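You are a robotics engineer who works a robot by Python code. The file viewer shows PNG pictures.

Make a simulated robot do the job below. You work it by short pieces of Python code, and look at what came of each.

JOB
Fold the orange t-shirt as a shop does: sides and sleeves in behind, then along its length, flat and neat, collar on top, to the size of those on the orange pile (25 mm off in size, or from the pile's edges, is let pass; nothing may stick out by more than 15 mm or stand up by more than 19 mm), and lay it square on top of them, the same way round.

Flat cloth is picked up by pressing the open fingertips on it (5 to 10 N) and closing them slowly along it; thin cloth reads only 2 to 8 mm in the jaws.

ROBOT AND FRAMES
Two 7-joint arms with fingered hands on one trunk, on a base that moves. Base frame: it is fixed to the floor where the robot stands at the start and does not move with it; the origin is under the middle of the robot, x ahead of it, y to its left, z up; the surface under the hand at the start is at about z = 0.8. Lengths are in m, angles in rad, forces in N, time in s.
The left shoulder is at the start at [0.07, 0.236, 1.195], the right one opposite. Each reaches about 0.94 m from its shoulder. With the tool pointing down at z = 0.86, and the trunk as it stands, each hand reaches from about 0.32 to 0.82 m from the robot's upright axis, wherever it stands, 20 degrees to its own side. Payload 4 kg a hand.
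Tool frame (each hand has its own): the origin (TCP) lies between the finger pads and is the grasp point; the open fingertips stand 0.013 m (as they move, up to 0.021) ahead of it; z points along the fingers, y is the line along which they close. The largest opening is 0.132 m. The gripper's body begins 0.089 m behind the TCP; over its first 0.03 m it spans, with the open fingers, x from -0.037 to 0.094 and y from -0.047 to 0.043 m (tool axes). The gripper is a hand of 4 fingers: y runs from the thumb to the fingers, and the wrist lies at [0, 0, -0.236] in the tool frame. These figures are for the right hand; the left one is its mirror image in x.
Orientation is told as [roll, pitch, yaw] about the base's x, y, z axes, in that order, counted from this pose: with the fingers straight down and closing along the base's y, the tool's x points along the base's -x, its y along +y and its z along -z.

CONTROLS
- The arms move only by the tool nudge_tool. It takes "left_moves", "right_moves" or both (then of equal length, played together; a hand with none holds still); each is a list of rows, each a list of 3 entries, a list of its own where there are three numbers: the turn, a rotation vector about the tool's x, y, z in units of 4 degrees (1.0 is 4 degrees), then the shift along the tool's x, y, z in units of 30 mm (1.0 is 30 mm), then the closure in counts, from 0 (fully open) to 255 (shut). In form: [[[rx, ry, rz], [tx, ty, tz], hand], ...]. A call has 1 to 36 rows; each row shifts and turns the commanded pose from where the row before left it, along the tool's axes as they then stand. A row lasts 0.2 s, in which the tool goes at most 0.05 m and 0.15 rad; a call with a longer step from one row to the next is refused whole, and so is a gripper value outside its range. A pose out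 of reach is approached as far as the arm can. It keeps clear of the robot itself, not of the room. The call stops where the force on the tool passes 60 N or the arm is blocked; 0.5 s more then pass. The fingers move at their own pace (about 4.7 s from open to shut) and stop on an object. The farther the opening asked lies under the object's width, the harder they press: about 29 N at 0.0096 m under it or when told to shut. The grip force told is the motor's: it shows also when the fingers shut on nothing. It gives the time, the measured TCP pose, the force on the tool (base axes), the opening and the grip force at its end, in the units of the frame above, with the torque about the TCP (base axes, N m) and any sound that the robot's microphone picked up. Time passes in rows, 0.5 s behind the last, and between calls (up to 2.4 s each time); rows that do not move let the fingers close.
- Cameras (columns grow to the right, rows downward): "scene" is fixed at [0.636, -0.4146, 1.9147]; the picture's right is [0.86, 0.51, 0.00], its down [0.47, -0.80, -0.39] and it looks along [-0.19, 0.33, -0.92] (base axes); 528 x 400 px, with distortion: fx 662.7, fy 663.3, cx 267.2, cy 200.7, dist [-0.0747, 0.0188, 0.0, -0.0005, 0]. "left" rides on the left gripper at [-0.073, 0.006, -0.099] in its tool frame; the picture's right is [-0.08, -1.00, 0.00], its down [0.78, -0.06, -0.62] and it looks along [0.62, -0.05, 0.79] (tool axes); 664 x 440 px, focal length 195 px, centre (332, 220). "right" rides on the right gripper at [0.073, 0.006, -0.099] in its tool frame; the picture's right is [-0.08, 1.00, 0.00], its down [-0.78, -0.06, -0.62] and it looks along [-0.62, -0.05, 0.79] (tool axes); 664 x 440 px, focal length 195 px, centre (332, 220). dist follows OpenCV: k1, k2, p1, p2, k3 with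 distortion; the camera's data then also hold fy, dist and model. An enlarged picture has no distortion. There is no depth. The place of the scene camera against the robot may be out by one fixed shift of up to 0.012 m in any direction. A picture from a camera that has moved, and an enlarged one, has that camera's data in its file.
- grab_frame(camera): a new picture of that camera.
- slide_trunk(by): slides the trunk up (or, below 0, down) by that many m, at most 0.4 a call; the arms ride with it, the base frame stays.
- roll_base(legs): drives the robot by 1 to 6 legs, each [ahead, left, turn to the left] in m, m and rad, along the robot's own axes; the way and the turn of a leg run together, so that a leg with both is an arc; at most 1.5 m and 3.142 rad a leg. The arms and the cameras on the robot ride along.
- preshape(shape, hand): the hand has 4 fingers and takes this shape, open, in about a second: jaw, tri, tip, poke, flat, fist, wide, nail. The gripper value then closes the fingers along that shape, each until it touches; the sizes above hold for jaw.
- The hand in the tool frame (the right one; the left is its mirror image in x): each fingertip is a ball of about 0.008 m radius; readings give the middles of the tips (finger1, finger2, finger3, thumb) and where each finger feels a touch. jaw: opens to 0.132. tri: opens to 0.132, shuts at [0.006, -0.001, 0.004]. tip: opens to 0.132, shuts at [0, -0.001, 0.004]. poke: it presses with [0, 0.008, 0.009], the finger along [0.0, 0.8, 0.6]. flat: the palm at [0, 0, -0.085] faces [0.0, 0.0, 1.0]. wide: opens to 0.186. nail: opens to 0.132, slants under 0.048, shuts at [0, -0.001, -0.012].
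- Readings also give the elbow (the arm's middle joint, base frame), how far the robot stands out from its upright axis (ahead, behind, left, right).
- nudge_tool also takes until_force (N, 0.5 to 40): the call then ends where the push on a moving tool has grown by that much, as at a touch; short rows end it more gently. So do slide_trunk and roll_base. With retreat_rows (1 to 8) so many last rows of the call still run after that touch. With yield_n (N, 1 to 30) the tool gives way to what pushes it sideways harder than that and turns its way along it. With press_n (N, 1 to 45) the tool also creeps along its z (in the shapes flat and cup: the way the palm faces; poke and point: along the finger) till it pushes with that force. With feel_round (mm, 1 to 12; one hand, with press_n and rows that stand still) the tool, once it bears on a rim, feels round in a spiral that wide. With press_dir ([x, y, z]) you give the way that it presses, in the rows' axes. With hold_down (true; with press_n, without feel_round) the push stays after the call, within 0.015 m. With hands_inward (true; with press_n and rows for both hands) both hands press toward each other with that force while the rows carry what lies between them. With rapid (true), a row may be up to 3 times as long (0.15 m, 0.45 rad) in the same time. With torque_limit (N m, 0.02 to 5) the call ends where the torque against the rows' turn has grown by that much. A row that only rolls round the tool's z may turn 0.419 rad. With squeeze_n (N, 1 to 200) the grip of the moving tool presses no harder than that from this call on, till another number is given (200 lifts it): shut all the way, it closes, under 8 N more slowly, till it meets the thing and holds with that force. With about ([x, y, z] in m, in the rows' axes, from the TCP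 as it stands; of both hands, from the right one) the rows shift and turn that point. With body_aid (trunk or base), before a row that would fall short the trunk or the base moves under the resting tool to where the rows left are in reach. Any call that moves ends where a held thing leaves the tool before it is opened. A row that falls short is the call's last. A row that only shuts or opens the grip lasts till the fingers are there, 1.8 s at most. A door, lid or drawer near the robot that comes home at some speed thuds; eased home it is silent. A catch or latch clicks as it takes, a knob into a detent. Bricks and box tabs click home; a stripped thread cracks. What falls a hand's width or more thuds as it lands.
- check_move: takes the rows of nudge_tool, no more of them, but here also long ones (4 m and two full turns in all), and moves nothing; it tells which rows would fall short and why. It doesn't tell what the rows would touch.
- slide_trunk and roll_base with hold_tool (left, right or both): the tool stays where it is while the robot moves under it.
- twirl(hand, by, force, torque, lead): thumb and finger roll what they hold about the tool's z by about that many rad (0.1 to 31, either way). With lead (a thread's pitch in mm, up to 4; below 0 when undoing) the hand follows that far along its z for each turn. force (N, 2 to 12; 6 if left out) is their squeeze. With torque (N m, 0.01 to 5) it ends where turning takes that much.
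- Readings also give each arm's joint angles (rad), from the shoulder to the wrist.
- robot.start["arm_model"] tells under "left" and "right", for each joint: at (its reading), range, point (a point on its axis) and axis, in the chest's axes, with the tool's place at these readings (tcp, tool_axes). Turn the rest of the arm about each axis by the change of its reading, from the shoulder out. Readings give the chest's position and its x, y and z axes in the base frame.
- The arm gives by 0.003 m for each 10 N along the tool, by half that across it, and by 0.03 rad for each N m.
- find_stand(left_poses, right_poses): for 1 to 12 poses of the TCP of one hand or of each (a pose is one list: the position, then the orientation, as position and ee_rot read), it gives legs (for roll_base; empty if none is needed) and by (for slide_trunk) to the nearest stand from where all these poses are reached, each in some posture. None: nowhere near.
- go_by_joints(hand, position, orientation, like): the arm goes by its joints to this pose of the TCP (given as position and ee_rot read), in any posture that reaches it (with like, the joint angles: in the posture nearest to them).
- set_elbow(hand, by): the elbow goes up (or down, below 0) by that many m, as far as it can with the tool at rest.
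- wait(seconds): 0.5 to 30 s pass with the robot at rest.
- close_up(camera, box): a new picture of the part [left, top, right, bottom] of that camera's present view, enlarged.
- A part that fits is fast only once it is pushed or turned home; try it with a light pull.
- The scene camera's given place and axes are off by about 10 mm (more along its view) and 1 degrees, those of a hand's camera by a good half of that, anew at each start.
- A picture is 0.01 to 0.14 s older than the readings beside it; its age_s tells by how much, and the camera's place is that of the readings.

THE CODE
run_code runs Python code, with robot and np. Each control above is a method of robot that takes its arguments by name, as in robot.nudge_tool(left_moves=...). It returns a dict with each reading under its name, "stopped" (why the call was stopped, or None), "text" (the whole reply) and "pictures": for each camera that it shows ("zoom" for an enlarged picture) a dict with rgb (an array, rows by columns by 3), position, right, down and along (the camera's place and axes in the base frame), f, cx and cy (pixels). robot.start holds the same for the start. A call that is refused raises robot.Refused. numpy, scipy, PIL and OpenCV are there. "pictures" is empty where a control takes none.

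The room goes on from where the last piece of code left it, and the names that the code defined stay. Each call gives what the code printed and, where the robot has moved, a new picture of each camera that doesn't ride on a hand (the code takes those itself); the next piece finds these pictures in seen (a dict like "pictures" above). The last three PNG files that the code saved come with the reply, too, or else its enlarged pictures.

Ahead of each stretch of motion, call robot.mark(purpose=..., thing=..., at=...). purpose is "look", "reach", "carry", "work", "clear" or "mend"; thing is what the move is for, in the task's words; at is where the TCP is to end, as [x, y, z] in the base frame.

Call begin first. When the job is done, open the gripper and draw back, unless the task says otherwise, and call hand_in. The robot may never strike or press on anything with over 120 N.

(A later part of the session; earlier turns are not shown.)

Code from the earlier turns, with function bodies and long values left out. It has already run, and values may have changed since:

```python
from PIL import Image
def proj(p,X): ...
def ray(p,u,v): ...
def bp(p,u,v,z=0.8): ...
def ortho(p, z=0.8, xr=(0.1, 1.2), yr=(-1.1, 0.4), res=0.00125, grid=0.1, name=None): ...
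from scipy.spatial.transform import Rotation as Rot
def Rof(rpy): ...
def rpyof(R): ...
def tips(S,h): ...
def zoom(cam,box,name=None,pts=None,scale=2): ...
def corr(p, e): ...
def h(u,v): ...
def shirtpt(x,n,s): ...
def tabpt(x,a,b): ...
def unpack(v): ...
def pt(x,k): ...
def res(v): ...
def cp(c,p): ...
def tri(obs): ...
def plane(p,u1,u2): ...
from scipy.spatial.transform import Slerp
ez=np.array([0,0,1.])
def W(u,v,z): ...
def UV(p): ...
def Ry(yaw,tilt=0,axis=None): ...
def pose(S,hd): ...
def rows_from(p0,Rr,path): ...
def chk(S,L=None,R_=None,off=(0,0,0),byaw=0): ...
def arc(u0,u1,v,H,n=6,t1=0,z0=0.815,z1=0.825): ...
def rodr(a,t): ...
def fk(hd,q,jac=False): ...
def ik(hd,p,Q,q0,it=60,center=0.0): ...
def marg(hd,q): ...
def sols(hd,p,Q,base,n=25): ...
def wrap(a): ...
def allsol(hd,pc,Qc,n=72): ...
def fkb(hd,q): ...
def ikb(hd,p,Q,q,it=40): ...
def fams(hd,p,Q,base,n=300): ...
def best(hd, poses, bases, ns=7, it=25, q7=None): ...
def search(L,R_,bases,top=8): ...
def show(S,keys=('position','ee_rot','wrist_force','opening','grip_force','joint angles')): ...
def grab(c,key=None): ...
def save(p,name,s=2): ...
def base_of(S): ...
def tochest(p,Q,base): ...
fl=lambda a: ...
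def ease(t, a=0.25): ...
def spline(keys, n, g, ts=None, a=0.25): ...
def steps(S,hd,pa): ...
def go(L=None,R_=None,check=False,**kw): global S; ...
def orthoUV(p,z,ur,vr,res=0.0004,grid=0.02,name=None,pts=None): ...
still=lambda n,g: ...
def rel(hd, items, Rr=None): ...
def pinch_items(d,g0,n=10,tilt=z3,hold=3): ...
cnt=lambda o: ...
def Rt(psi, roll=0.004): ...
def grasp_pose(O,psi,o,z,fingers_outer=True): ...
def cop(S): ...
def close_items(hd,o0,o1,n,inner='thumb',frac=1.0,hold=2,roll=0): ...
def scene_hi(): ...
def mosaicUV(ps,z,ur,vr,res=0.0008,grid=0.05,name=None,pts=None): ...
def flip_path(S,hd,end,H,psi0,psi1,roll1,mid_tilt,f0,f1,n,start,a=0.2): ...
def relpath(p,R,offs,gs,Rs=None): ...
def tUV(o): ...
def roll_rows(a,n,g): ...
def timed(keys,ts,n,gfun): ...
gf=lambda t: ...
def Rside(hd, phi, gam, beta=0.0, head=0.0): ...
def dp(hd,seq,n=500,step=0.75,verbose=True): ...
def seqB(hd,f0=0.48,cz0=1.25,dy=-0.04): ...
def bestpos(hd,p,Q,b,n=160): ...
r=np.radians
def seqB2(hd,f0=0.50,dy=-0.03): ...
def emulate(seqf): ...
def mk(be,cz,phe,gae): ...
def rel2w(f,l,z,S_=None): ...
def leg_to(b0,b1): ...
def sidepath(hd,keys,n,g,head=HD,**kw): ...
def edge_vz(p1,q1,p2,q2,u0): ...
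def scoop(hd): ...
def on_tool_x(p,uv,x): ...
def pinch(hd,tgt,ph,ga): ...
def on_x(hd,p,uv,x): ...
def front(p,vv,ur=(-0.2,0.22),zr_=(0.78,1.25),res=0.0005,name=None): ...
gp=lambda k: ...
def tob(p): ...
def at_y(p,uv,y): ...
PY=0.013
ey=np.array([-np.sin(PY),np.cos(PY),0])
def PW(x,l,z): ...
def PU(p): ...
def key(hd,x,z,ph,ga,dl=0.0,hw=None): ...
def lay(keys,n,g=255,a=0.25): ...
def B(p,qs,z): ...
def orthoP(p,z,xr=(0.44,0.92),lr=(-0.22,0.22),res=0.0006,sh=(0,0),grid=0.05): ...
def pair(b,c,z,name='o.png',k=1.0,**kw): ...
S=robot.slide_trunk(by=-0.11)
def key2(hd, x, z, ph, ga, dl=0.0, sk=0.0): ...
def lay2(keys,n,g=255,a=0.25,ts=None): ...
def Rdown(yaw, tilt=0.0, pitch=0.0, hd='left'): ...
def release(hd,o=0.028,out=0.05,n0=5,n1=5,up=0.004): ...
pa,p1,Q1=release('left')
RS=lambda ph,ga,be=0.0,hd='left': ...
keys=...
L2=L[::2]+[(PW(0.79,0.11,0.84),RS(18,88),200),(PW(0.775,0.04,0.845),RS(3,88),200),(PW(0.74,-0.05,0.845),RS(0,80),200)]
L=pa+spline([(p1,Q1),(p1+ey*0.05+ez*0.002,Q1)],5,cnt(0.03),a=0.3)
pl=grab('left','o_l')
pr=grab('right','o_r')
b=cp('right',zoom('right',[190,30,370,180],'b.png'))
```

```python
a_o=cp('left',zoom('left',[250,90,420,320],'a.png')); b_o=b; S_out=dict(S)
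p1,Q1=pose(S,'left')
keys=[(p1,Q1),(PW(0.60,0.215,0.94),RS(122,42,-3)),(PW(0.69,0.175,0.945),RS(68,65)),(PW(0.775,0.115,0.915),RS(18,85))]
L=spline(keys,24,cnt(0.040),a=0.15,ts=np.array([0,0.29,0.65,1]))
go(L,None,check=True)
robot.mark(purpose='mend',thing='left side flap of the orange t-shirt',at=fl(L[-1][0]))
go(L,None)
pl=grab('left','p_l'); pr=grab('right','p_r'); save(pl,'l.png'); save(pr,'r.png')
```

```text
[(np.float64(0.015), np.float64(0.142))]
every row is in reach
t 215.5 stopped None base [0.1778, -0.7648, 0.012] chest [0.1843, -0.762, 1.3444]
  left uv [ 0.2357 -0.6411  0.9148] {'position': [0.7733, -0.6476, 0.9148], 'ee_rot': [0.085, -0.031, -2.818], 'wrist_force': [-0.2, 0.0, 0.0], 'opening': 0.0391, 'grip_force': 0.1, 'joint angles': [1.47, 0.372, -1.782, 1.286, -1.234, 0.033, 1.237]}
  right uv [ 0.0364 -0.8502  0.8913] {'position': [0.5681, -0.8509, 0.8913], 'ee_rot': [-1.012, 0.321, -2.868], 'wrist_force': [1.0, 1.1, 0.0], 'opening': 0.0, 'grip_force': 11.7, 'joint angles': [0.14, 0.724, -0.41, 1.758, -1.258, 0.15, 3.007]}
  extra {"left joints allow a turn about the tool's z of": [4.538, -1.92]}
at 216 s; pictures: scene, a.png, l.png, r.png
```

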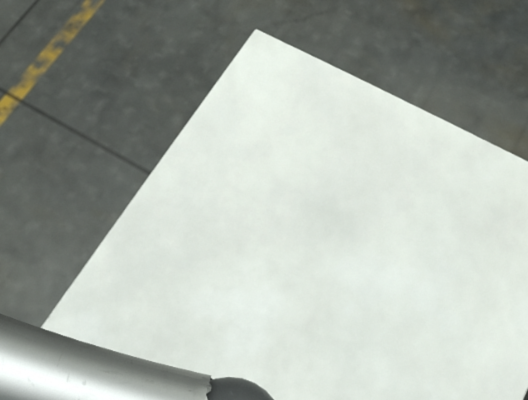

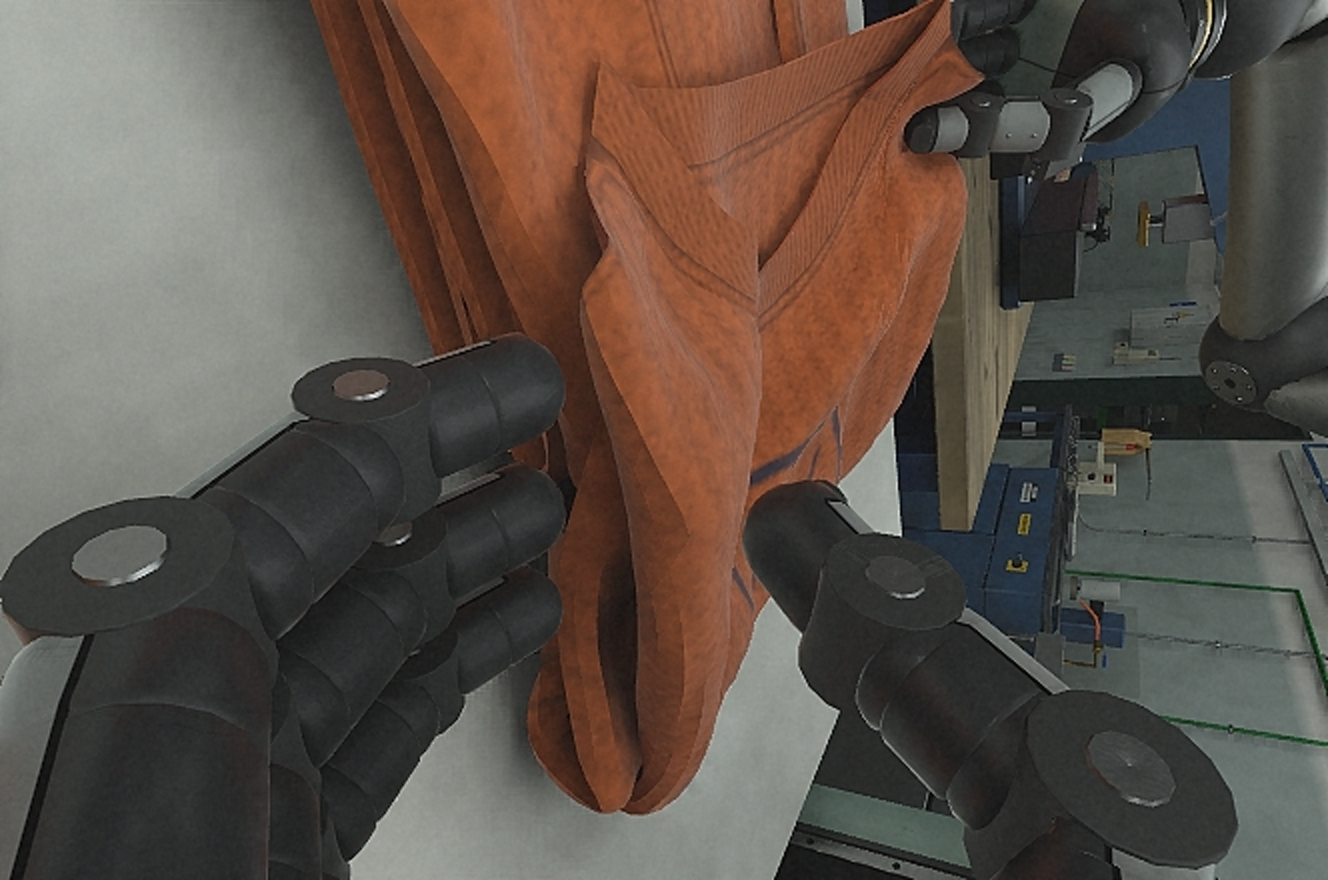

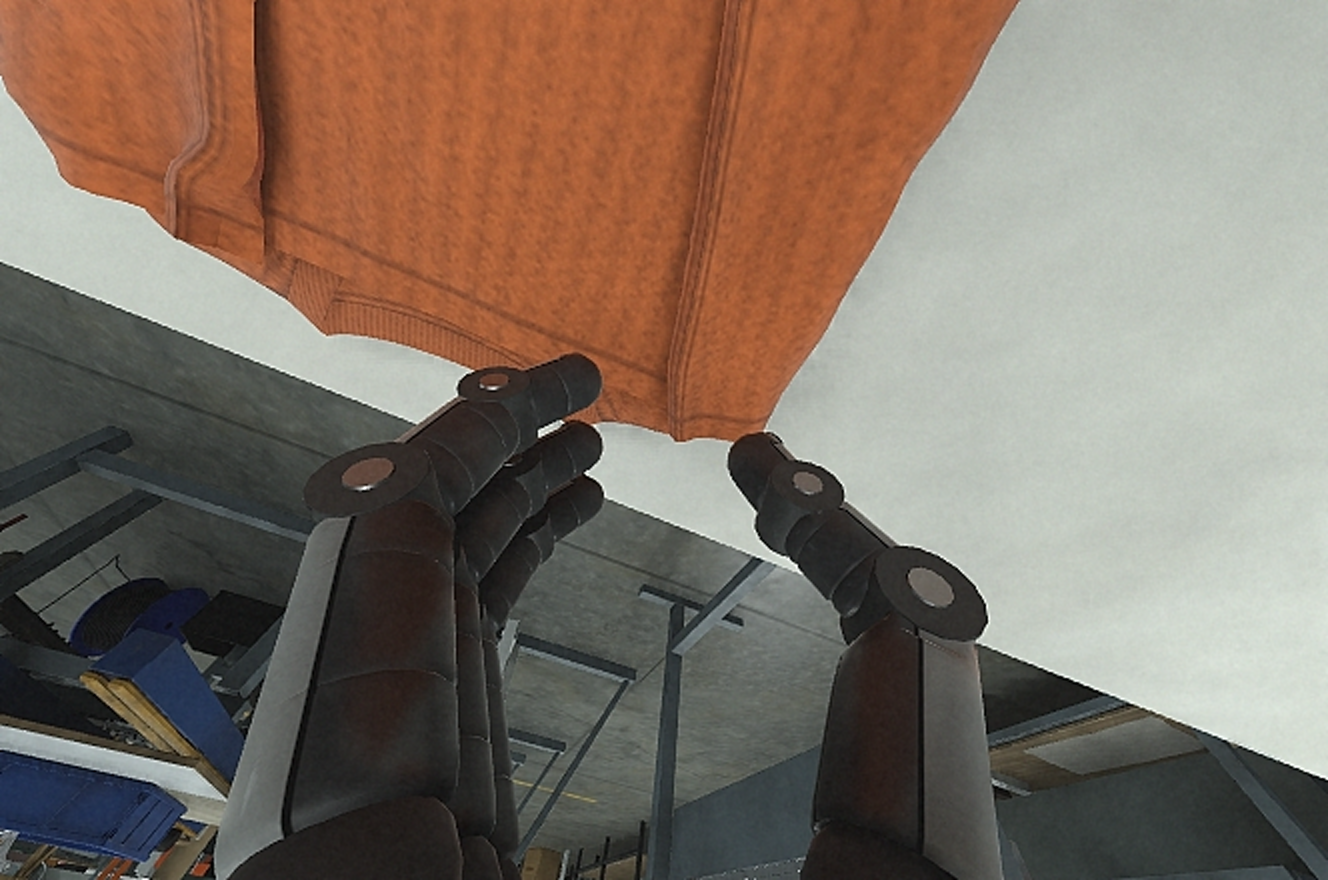

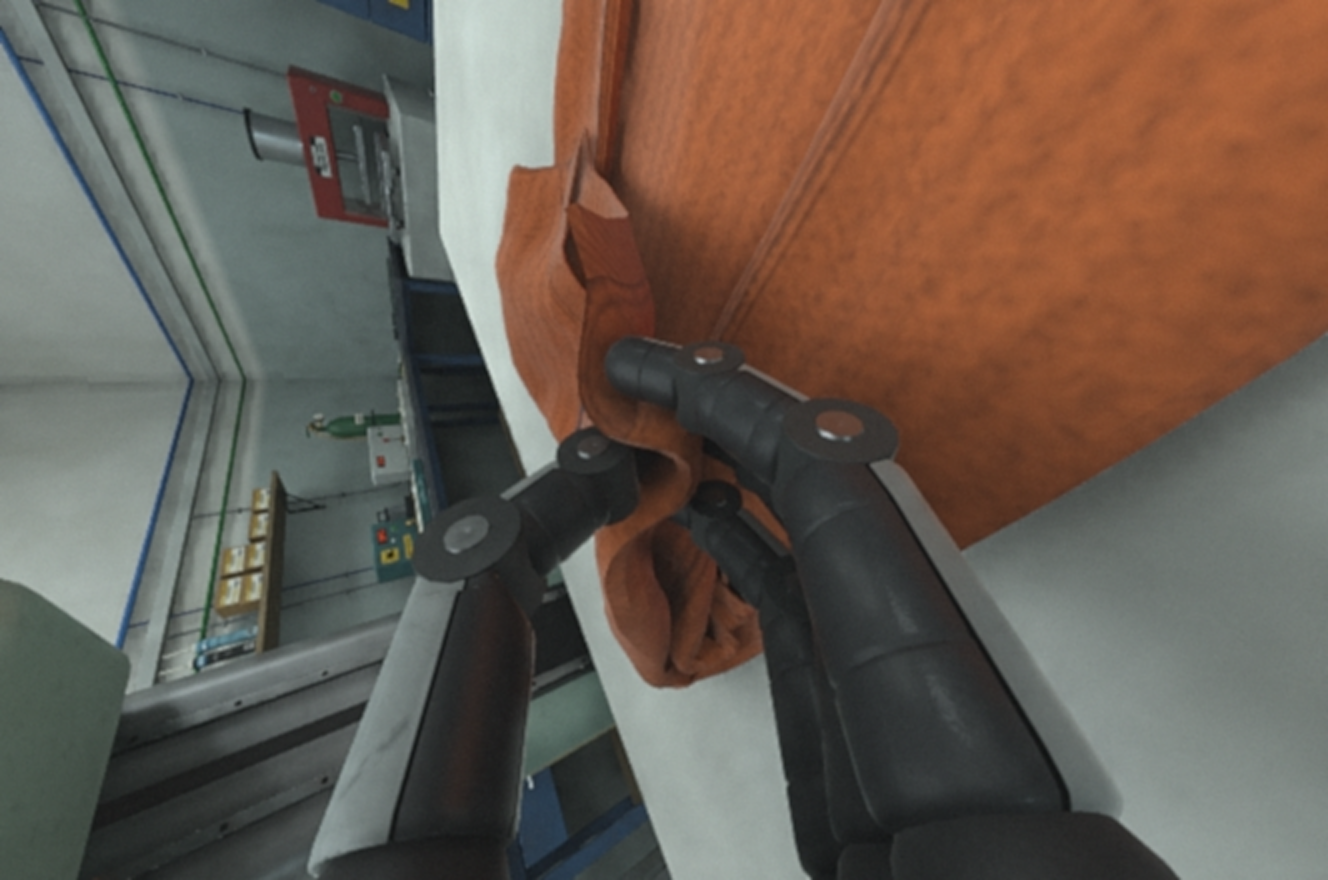

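```python
show(S)
tP=lambda o:(np.round(PU(tri(o)[0]),4),[np.round(e,1) for e in tri(o)[1]])
ml,mr=gp('m_l'),gp('m_r')
print('left flap hem corner',tP([(pl,h(680,440)),(mr,h(1133,289))]))
print('left fold hem corner',tP([(pl,h(767,428)),(mr,h(1082,283))]))
print('right flap hem corner',tP([(pl,h(178,237)),(ml,h(193,322))]))
print('right fold hem corner',tP([(pl,h(66,180)),(ml,h(244,314))]))
print('pile right collar tip',tP([(pl,h(328,334)),(ml,h(134,366))]))
print('parked corner',tP([(a_o,h(583,300)),(b_o,h(530,312))]), 'collar tip',tP([(a_o,h(600,63)),(b_o,h(738,207))]))
def plane_hit(p,uv,p2,q1,q2):
    n=np.cross(ray(p2,*q1),ray(p2,*q2)); d=ray(p,*uv); t=(n@(p2['position']-p['position']))/(n@d); return np.round(PU(p['position']+t*d),4)
for q in[(676,380),(700,220),(718,100),(733,5)]: print('edge',plane_hit(pl,h(*q),mr,h(1130,290),h(1000,332)))
Image.fromarray(orthoP(pl,0.835,xr=(0.66,0.9),lr=(-0.2,0.22),res=0.0004,grid=0.02)).save('o.png')
```

```text
t 215.5 stopped None base [0.1778, -0.7648, 0.012] chest [0.1843, -0.762, 1.3444]
  left uv [ 0.2357 -0.6411  0.9148] {'position': [0.7733, -0.6476, 0.9148], 'ee_rot': [0.085, -0.031, -2.818], 'wrist_force': [-0.2, 0.0, 0.0], 'opening': 0.0391, 'grip_force': 0.1, 'joint angles': [1.47, 0.372, -1.782, 1.286, -1.234, 0.033, 1.237]}
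  right uv [ 0.0364 -0.8502  0.8913] {'position': [0.5681, -0.8509, 0.8913], 'ee_rot': [-1.012, 0.321, -2.868], 'wrist_force': [1.0, 1.1, 0.0], 'opening': 0.0, 'grip_force': 11.7, 'joint angles': [0.14, 0.724, -0.41, 1.758, -1.258, 0.15, 3.007]}
  extra {"left joints allow a turn about the tool's z of": [4.538, -1.92]}
left flap hem corner (array([0.8078, 0.1315, 0.8489]), [array([ 3. , -2.1]), array([ 3.4, -0.7])])
left fold hem corner (array([0.7914, 0.1678, 0.8418]), [array([-0.9,  0.3]), array([-0.7, -0. ])])
right flap hem corner (array([ 0.7962, -0.0786,  0.8627]), [array([-0., -0.]), array([-0.,  0.])])
right fold hem corner (array([ 0.7957, -0.1225,  0.8536]), [array([3. , 0.5]), array([ 0.2, -0.7])])
pile right collar tip (array([ 0.8528, -0.0677,  0.8132]), [array([1.3, 0.4]), array([ 0.6, -0.5])])
parked corner (array([0.5701, 0.166 , 0.8729]), [array([3.5, 4.3]), array([ 2.2, -4. ])]) collar tip (array([0.6085, 0.1088, 0.8526]), [array([1.1, 3.2]), array([ 0.9, -4.2])])
edge [0.7749 0.113  0.8617]
edge [0.7173 0.0973 0.867 ]
edge [0.6896 0.0898 0.8696]
edge [0.6729 0.0855 0.871 ]
at 216 s; pictures: o.png
```

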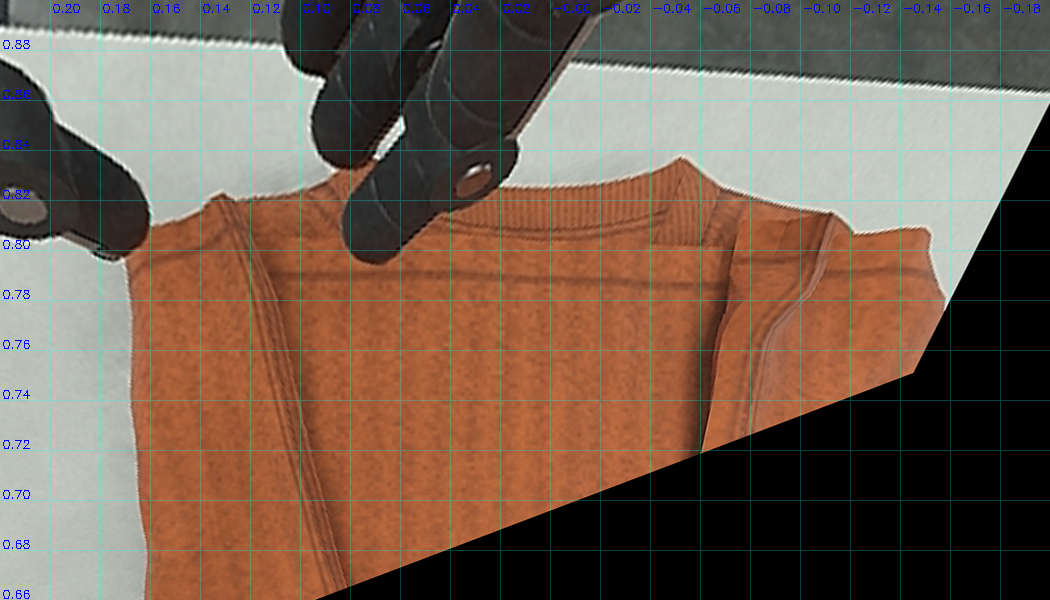

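```python
Qg=RS(15,88)
L=spline([pose(S,'left'),(PW(0.728,0.103,0.89),Qg),(PW(0.719,0.101,0.868),Qg)],7,cnt(0.039),a=0.3)
go(L,None,check=True)
robot.mark(purpose='mend',thing='left side flap of the orange t-shirt',at=fl(PW(0.719,0.101,0.85)))
go(L,None)
p_=pose(S,'left')[0]; F0=np.array(S['left_wrist_force']); T0=np.array(S['left_torque'])
go([(p_-ez*0.003*(i+1),Qg,cnt(0.039)) for i in range(9)],None,until_force=2.0)
print(PU(pose(S,'left')[0]),np.round([PU(t) for t in tips(S,'left')],4),np.array(S['left_wrist_force'])-F0,np.array(S['left_torque'])-T0,{k:v for k,v in S.items() if 'touch' in k})
a=cp('left',zoom('left',[200,90,460,280],'a.png')); pr=grab('right'); b=cp('right',zoom('right',[200,0,400,130],'b.png'))
```

```text
[(np.float64(0.017), np.float64(0.022))]
every row is in reach
t 217.2 stopped None base [0.1778, -0.7648, 0.012] chest [0.1842, -0.762, 1.3444]
  left uv [ 0.1802 -0.6569  0.8678] {'position': [0.7174, -0.6618, 0.8678], 'ee_rot': [0.031, -0.006, -2.867], 'wrist_force': [-0.3, 0.0, 0.0], 'opening': 0.0391, 'grip_force': 0.0, 'joint angles': [1.388, 0.37, -1.81, 1.443, -1.215, -0.12, 1.33]}
  right uv [ 0.0365 -0.8502  0.8914] {'position': [0.5682, -0.8509, 0.8914], 'ee_rot': [-1.012, 0.321, -2.868], 'wrist_force': [1.0, 1.1, 0.1], 'opening': 0.0, 'grip_force': 12.1, 'joint angles': [0.141, 0.724, -0.41, 1.758, -1.258, 0.15, 3.007]}
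  extra {"left joints allow a turn about the tool's z of": [4.712, -1.745]}
t 219.6 stopped stopped in row 9 (left hand): the force on the tool changed by as much as was asked; the commanded pose now lies on the row's line, as far along as the tool got base [0.1778, -0.7648, 0.012] chest [0.1841, -0.7624, 1.345]
  left uv [ 0.1799 -0.6566  0.8466] {'position': [0.7171, -0.6615, 0.8466], 'ee_rot': [0.031, -0.006, -2.867], 'wrist_force': [-0.2, 0.0, 1.4], 'opening': 0.0377, 'grip_force': 0.1, 'joint angles': [1.363, 0.354, -1.845, 1.401, -1.166, -0.124, 1.309]}
  right uv [ 0.0365 -0.8502  0.8913] {'position': [0.5682, -0.8509, 0.8913], 'ee_rot': [-1.012, 0.321, -2.868], 'wrist_force': [0.9, 0.8, 0.3], 'opening': 0.0, 'grip_force': 11.7, 'joint angles': [0.141, 0.723, -0.412, 1.756, -1.258, 0.15, 3.005]}
  extra {"left joints allow a turn about the tool's z of": [4.712, -1.745], 'stopped in row 9 (left hand)': "the force on the tool changed by as much as was asked; the commanded pose now lies on the row's line, as far along as the tool got"}
[0.7184 0.101  0.8466] [[0.7033 0.069  0.8429]
 [0.7258 0.0737 0.8428]
 [0.7481 0.0797 0.8431]
 [0.7109 0.129  0.8415]] [0.1 0.  1.4] [0.02 0.03 0.  ] {}
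at 220 s; pictures: scene, a.png, b.png
```

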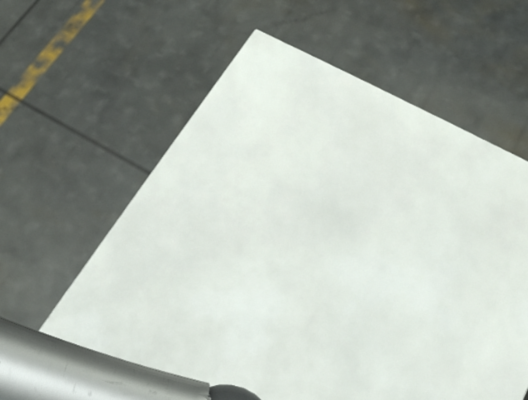

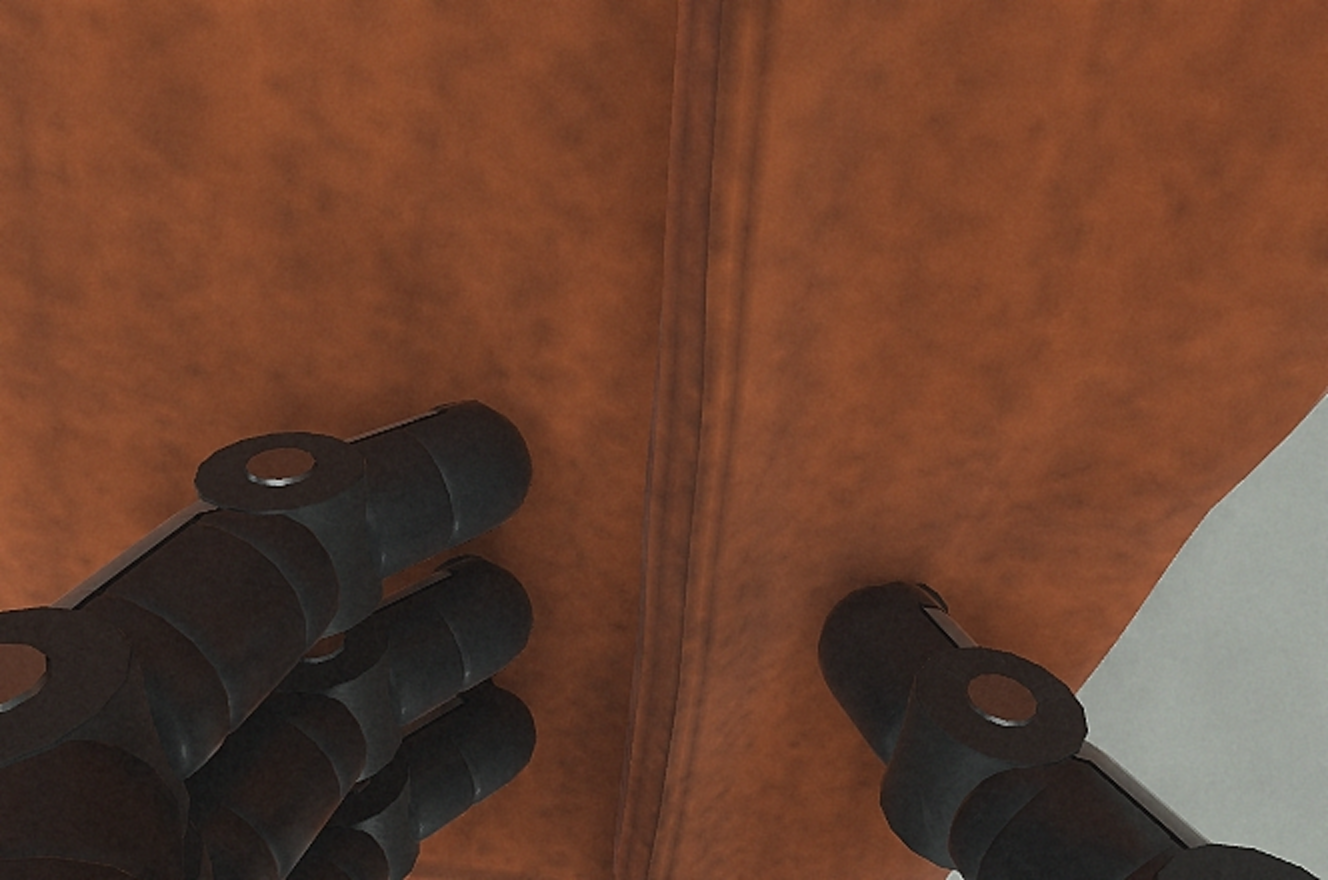

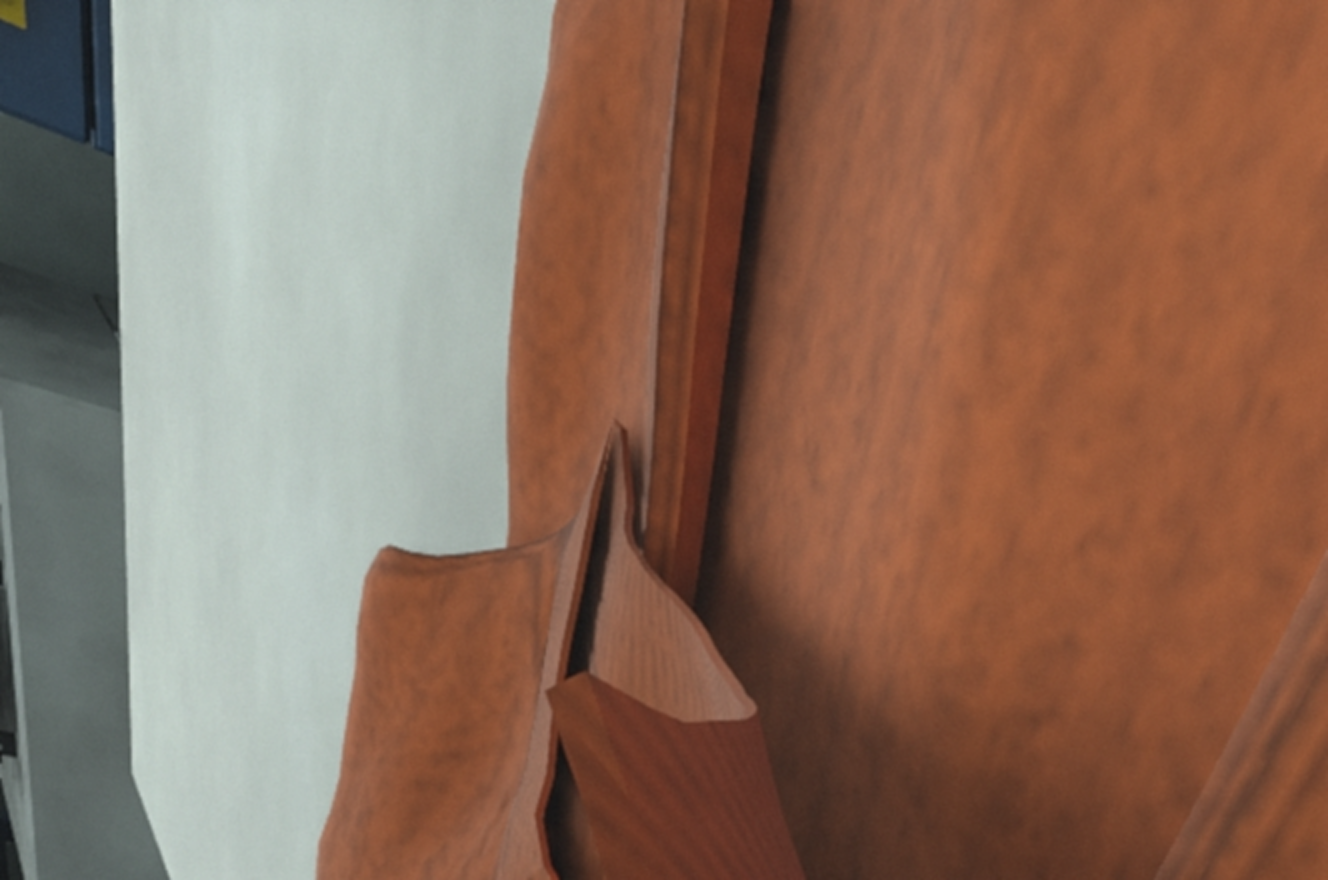

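```python
t0=tips(S,'left')[3]; Q0=pose(S,'left')[1]; Q1=RS(15,84); sl=Slerp([0,1],Rot.from_matrix([Q0,Q1]))
ops=[0.035,0.030,0.0245,0.019,0.0135,0.008,0.004,0.002,0.002,0.002]; gs=[cnt(0.032),cnt(0.0265),cnt(0.021),cnt(0.0155),255,255,255,255,255,255]
L=[]
for i,(o,g) in enumerate(zip(ops,gs)):
    Qi=sl(min(1,(i+1)/3)).as_matrix(); L.append((t0+ez*0.002*max(0,(i-4)/5)-Qi@np.array([0,-0.010-o/2,0.004]),Qi,g))
go(L,None,squeeze_n=10); cop(S)
a=cp('left',zoom('left',[200,90,460,280],'a.png'))
```

```text
t 222.0 stopped None base [0.1778, -0.7648, 0.012] chest [0.1842, -0.7622, 1.345]
  left uv [ 0.1749 -0.6391  0.848 ] {'position': [0.7126, -0.6439, 0.848], 'ee_rot': [0.103, -0.026, -2.868], 'wrist_force': [-0.3, -0.3, 0.2], 'opening': 0.0093, 'grip_force': 9.8, 'joint angles': [1.349, 0.463, -1.822, 1.473, -1.11, -0.11, 1.257]}
  right uv [ 0.0364 -0.8501  0.8914] {'position': [0.5681, -0.8508, 0.8914], 'ee_rot': [-1.012, 0.321, -2.868], 'wrist_force': [1.0, 0.8, 0.1], 'opening': 0.0, 'grip_force': 11.4, 'joint angles': [0.141, 0.723, -0.412, 1.756, -1.258, 0.15, 3.005]}
  extra {"left joints allow a turn about the tool's z of": [4.538, -1.92]}
left F tool [-0.4  0.2 -0.2] centre of pressure x,y(+ = fingers) [ 0.089 -0.067] [[-0.0242, 0.0076, 0.0034], [-0.0004, 0.01, 0.0036], [0.0233, 0.0087, 0.0036], [-0.0002, -0.0077, -0.0001]] {}
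right F tool [ 1.2 -0.   0.6] centre of pressure x,y(+ = fingers) [-0.406  0.031] [[0.024, -0.0045, 0.0018], [-0.0002, 0.0132, 0.0072], [-0.023, -0.003, 0.0041], [0.0002, -0.0059, 0.0037]] {}
at 222 s; pictures: scene, a.png
```

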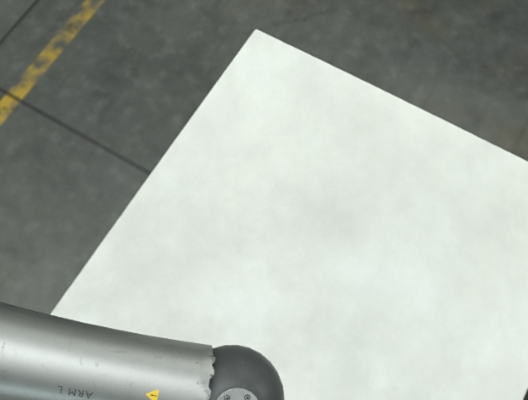

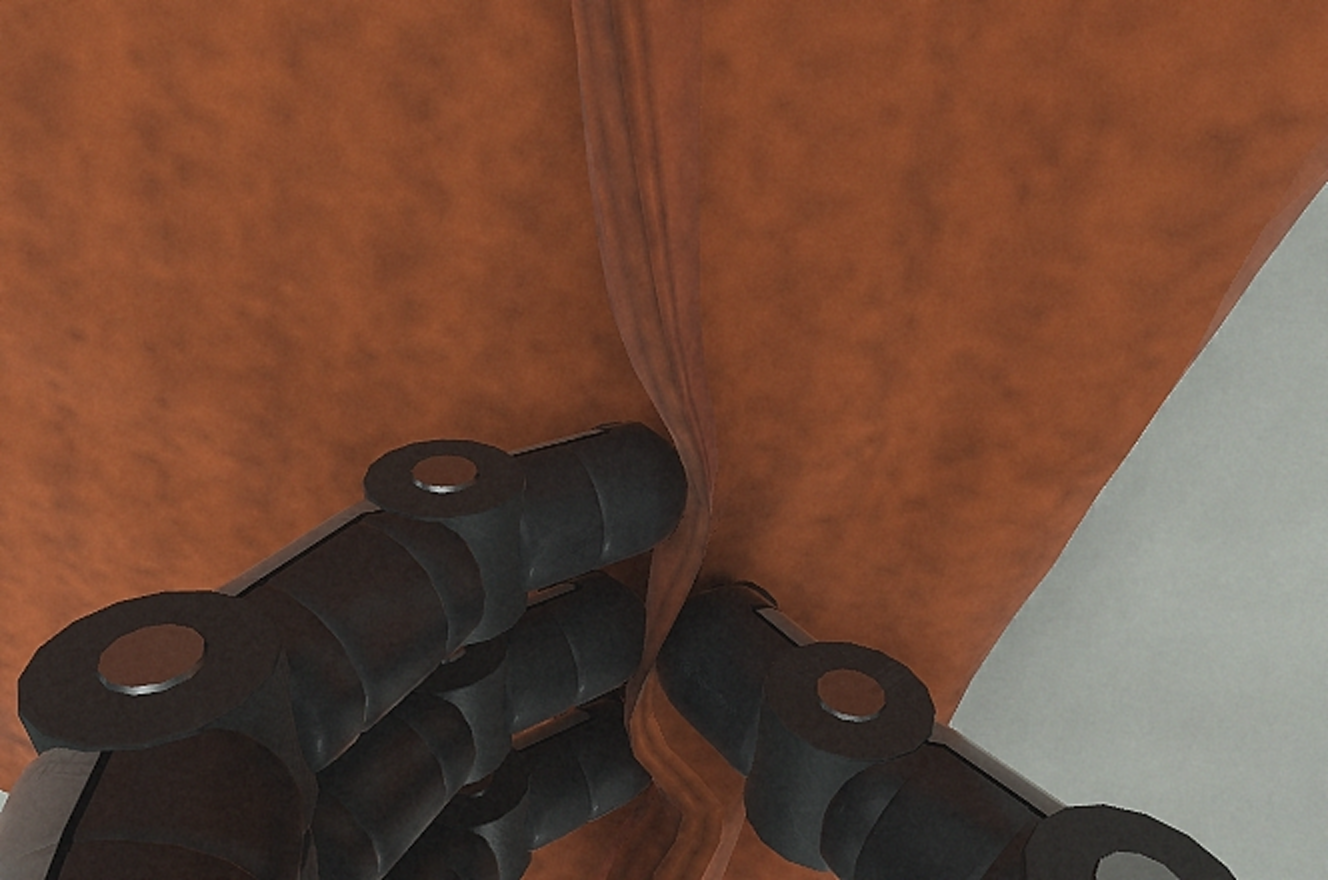

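```python
q=PU(pose(S,'left')[0]); print(q)
L=spline([pose(S,'left'),(PW(q[0]-0.001,q[1]-0.008,0.861),RS(13,87)),(PW(q[0]-0.007,q[1]-0.035,0.866),RS(7,91)),(PW(q[0]-0.015,q[1]-0.060,0.861),RS(1,94))],9,255,a=0.25)
go(L,None,check=True)
robot.mark(purpose='mend',thing='left side flap of the orange t-shirt',at=fl(L[-1][0]))
go(L,None)
pl=grab('left','q_l'); pr=grab('right','q_r'); save(pl,'l.png'); save(pr,'r.png')
Image.fromarray(orthoP(pl,0.843,xr=(0.6,0.88),lr=(-0.2,0.22),res=0.0004,grid=0.02)).save('o.png')
```

```text
[0.7141 0.1187 0.848 ]
[(np.float64(0.011), np.float64(0.047))]
every row is in reach
t 224.3 stopped None base [0.1778, -0.7648, 0.012] chest [0.1842, -0.7627, 1.345]
  left uv [ 0.1623 -0.7     0.8619] {'position': [0.6983, -0.7044, 0.8619], 'ee_rot': [-0.068, -0.002, -3.11], 'wrist_force': [-0.1, 0.2, -0.1], 'opening': 0.0014, 'grip_force': 9.8, 'joint angles': [1.401, 0.19, -1.869, 1.382, -1.279, -0.127, 1.227]}
  right uv [ 0.0364 -0.8504  0.8913] {'position': [0.5681, -0.8511, 0.8913], 'ee_rot': [-1.012, 0.321, -2.868], 'wrist_force': [1.1, 0.7, 0.5], 'opening': 0.0, 'grip_force': 12.3, 'joint angles': [0.141, 0.724, -0.412, 1.756, -1.258, 0.15, 3.005]}
  extra {"left joints allow a turn about the tool's z of": [4.538, -1.745]}
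at 225 s; pictures: scene, l.png, r.png, o.png
```

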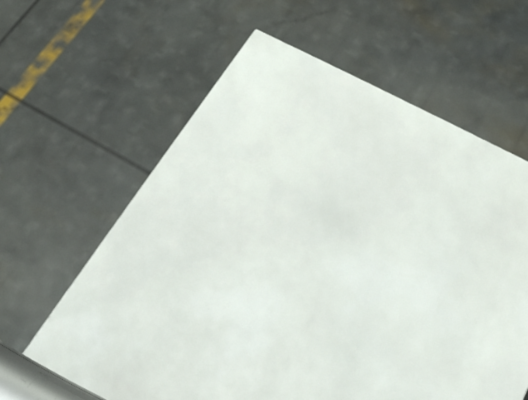

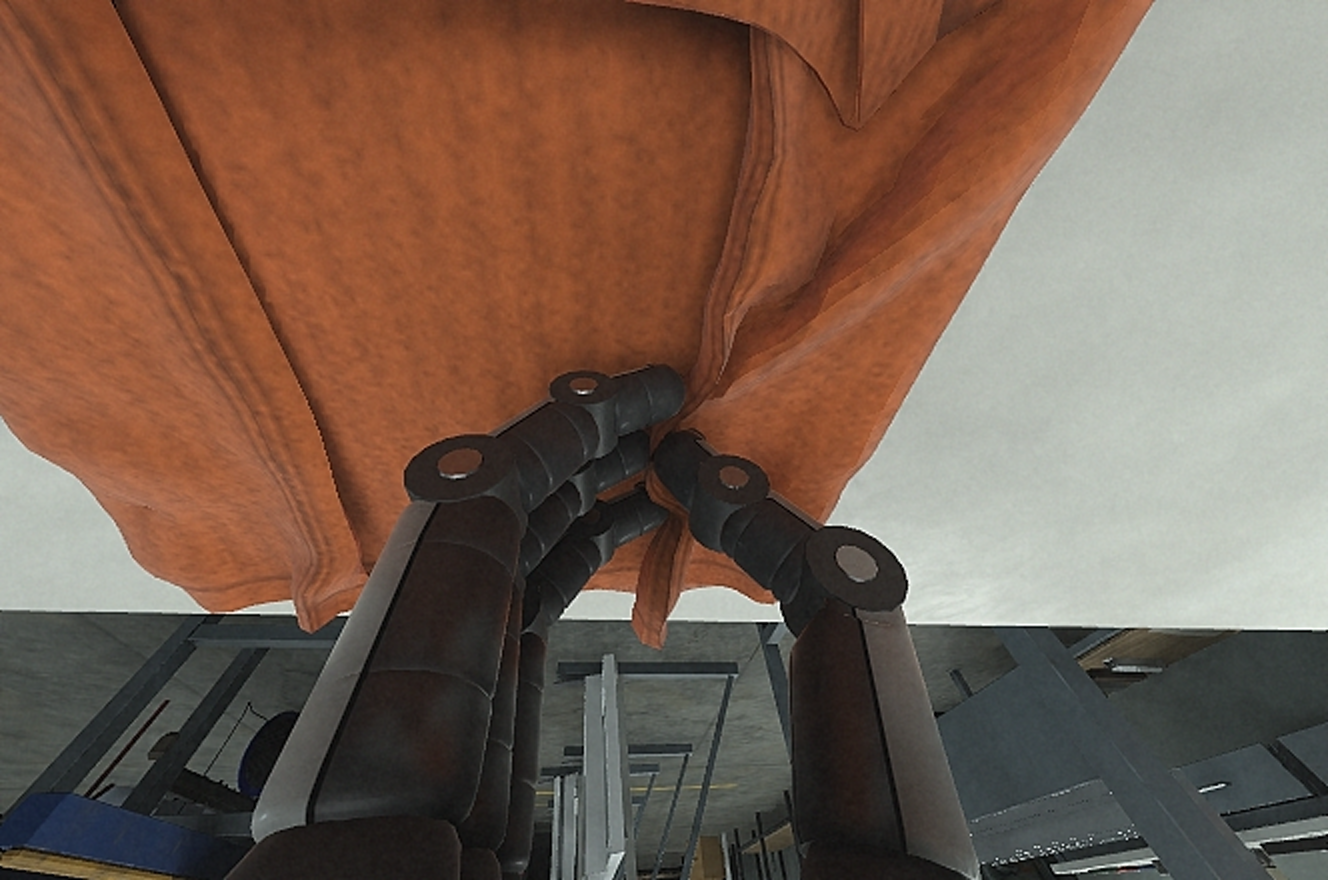

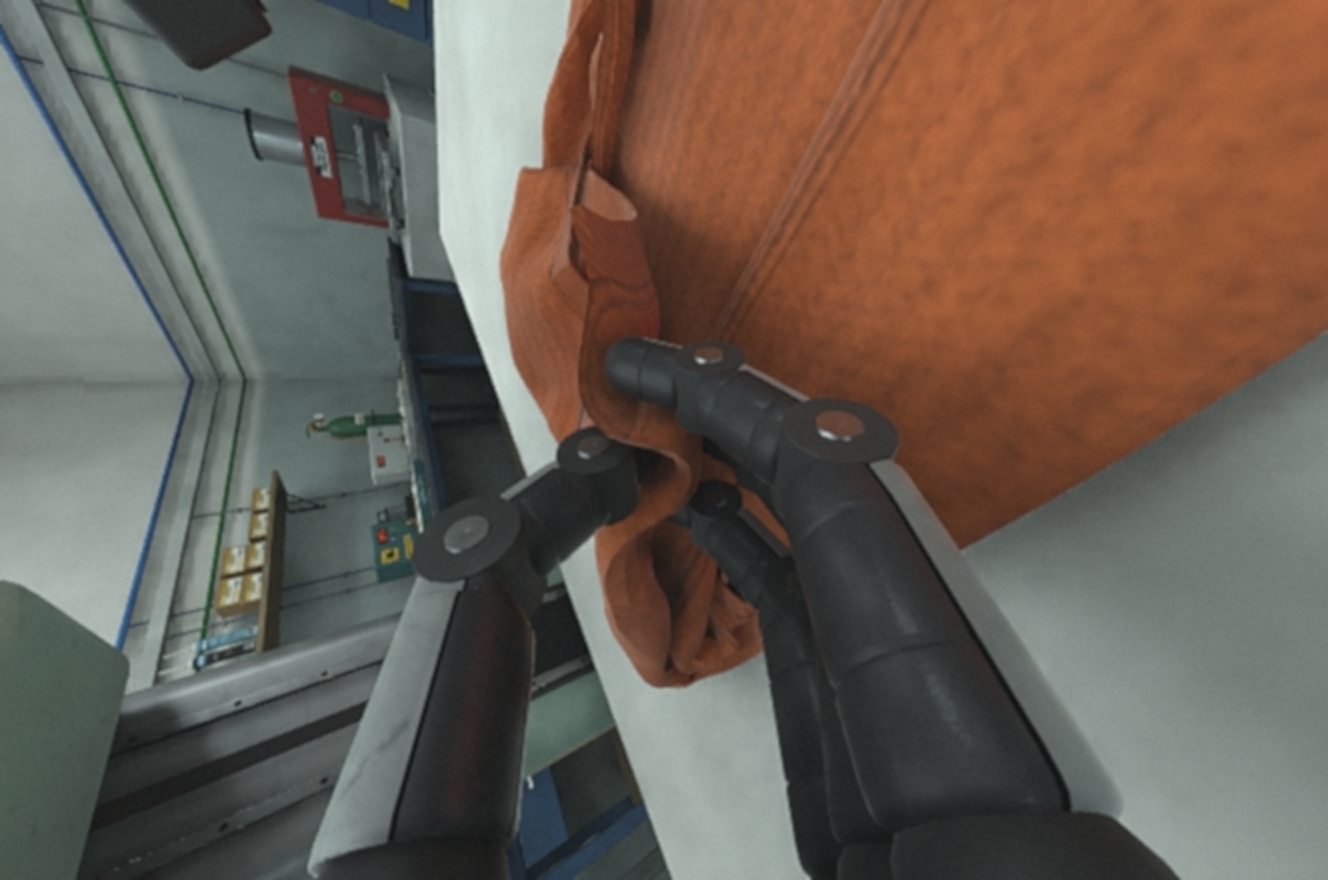

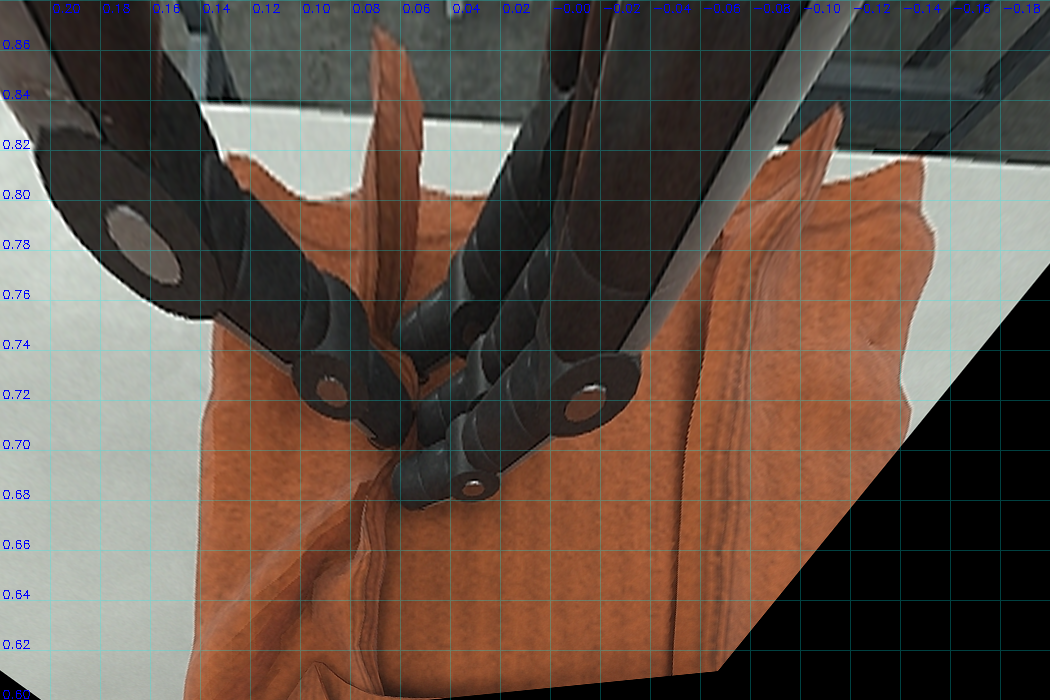

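```python
p0,Q0=pose(S,'left'); q=PU(p0); Qn=RS(1,93)
L=[(PW(q[0],q[1]-0.002,0.857),Qn,255),(PW(q[0],q[1]-0.004,0.854),Qn,255)]
for i in range(1,6): L.append((PW(q[0],q[1]-0.004-0.0028*i,0.854),Qn,cnt(0.039)))
L+=spline([(L[-1][0],Qn),(PW(q[0],q[1]-0.034,0.853),Qn),(PW(q[0]+0.003,q[1]-0.048,0.857),RS(0,91)),(PW(0.72,-0.02,0.885),RS(-2,89)),(PW(0.735,-0.045,0.895),RS(-4,88))],12,cnt(0.039),a=0.2,ts=np.array([0,0.25,0.48,0.8,1]))
go(L,None,check=True)
robot.mark(purpose='mend',thing='side flaps of the orange t-shirt',at=fl(L[-1][0]))
go(L,None)
pl=grab('left','r_l'); pr=grab('right','r_r'); save(pl,'l.png'); save(pr,'r.png')
Image.fromarray(orthoP(pl,0.843,xr=(0.6,0.88),lr=(-0.2,0.22),res=0.0004,grid=0.02)).save('o.png')
```

```text
[(np.float64(0.016), np.float64(0.02))]
every row is in reach
t 229.7 stopped None base [0.1778, -0.7648, 0.012] chest [0.1843, -0.763, 1.3449]
  left uv [ 0.2031 -0.8011  0.8944] {'position': [0.7361, -0.8066, 0.8944], 'ee_rot': [0.035, 0.006, 3.086], 'wrist_force': [-0.5, 0.4, 0.0], 'opening': 0.0386, 'grip_force': 0.0, 'joint angles': [1.438, -0.035, -1.834, 1.096, -1.244, 0.009, 1.082]}
  right uv [ 0.0364 -0.8502  0.8914] {'position': [0.5681, -0.8509, 0.8914], 'ee_rot': [-1.012, 0.321, -2.868], 'wrist_force': [1.3, 0.8, 0.3], 'opening': 0.0, 'grip_force': 12.2, 'joint angles': [0.141, 0.723, -0.412, 1.758, -1.258, 0.148, 3.005]}
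  extra {"left joints allow a turn about the tool's z of": [4.538, -2.094]}
at 230 s; pictures: scene, l.png, r.png, o.png
```

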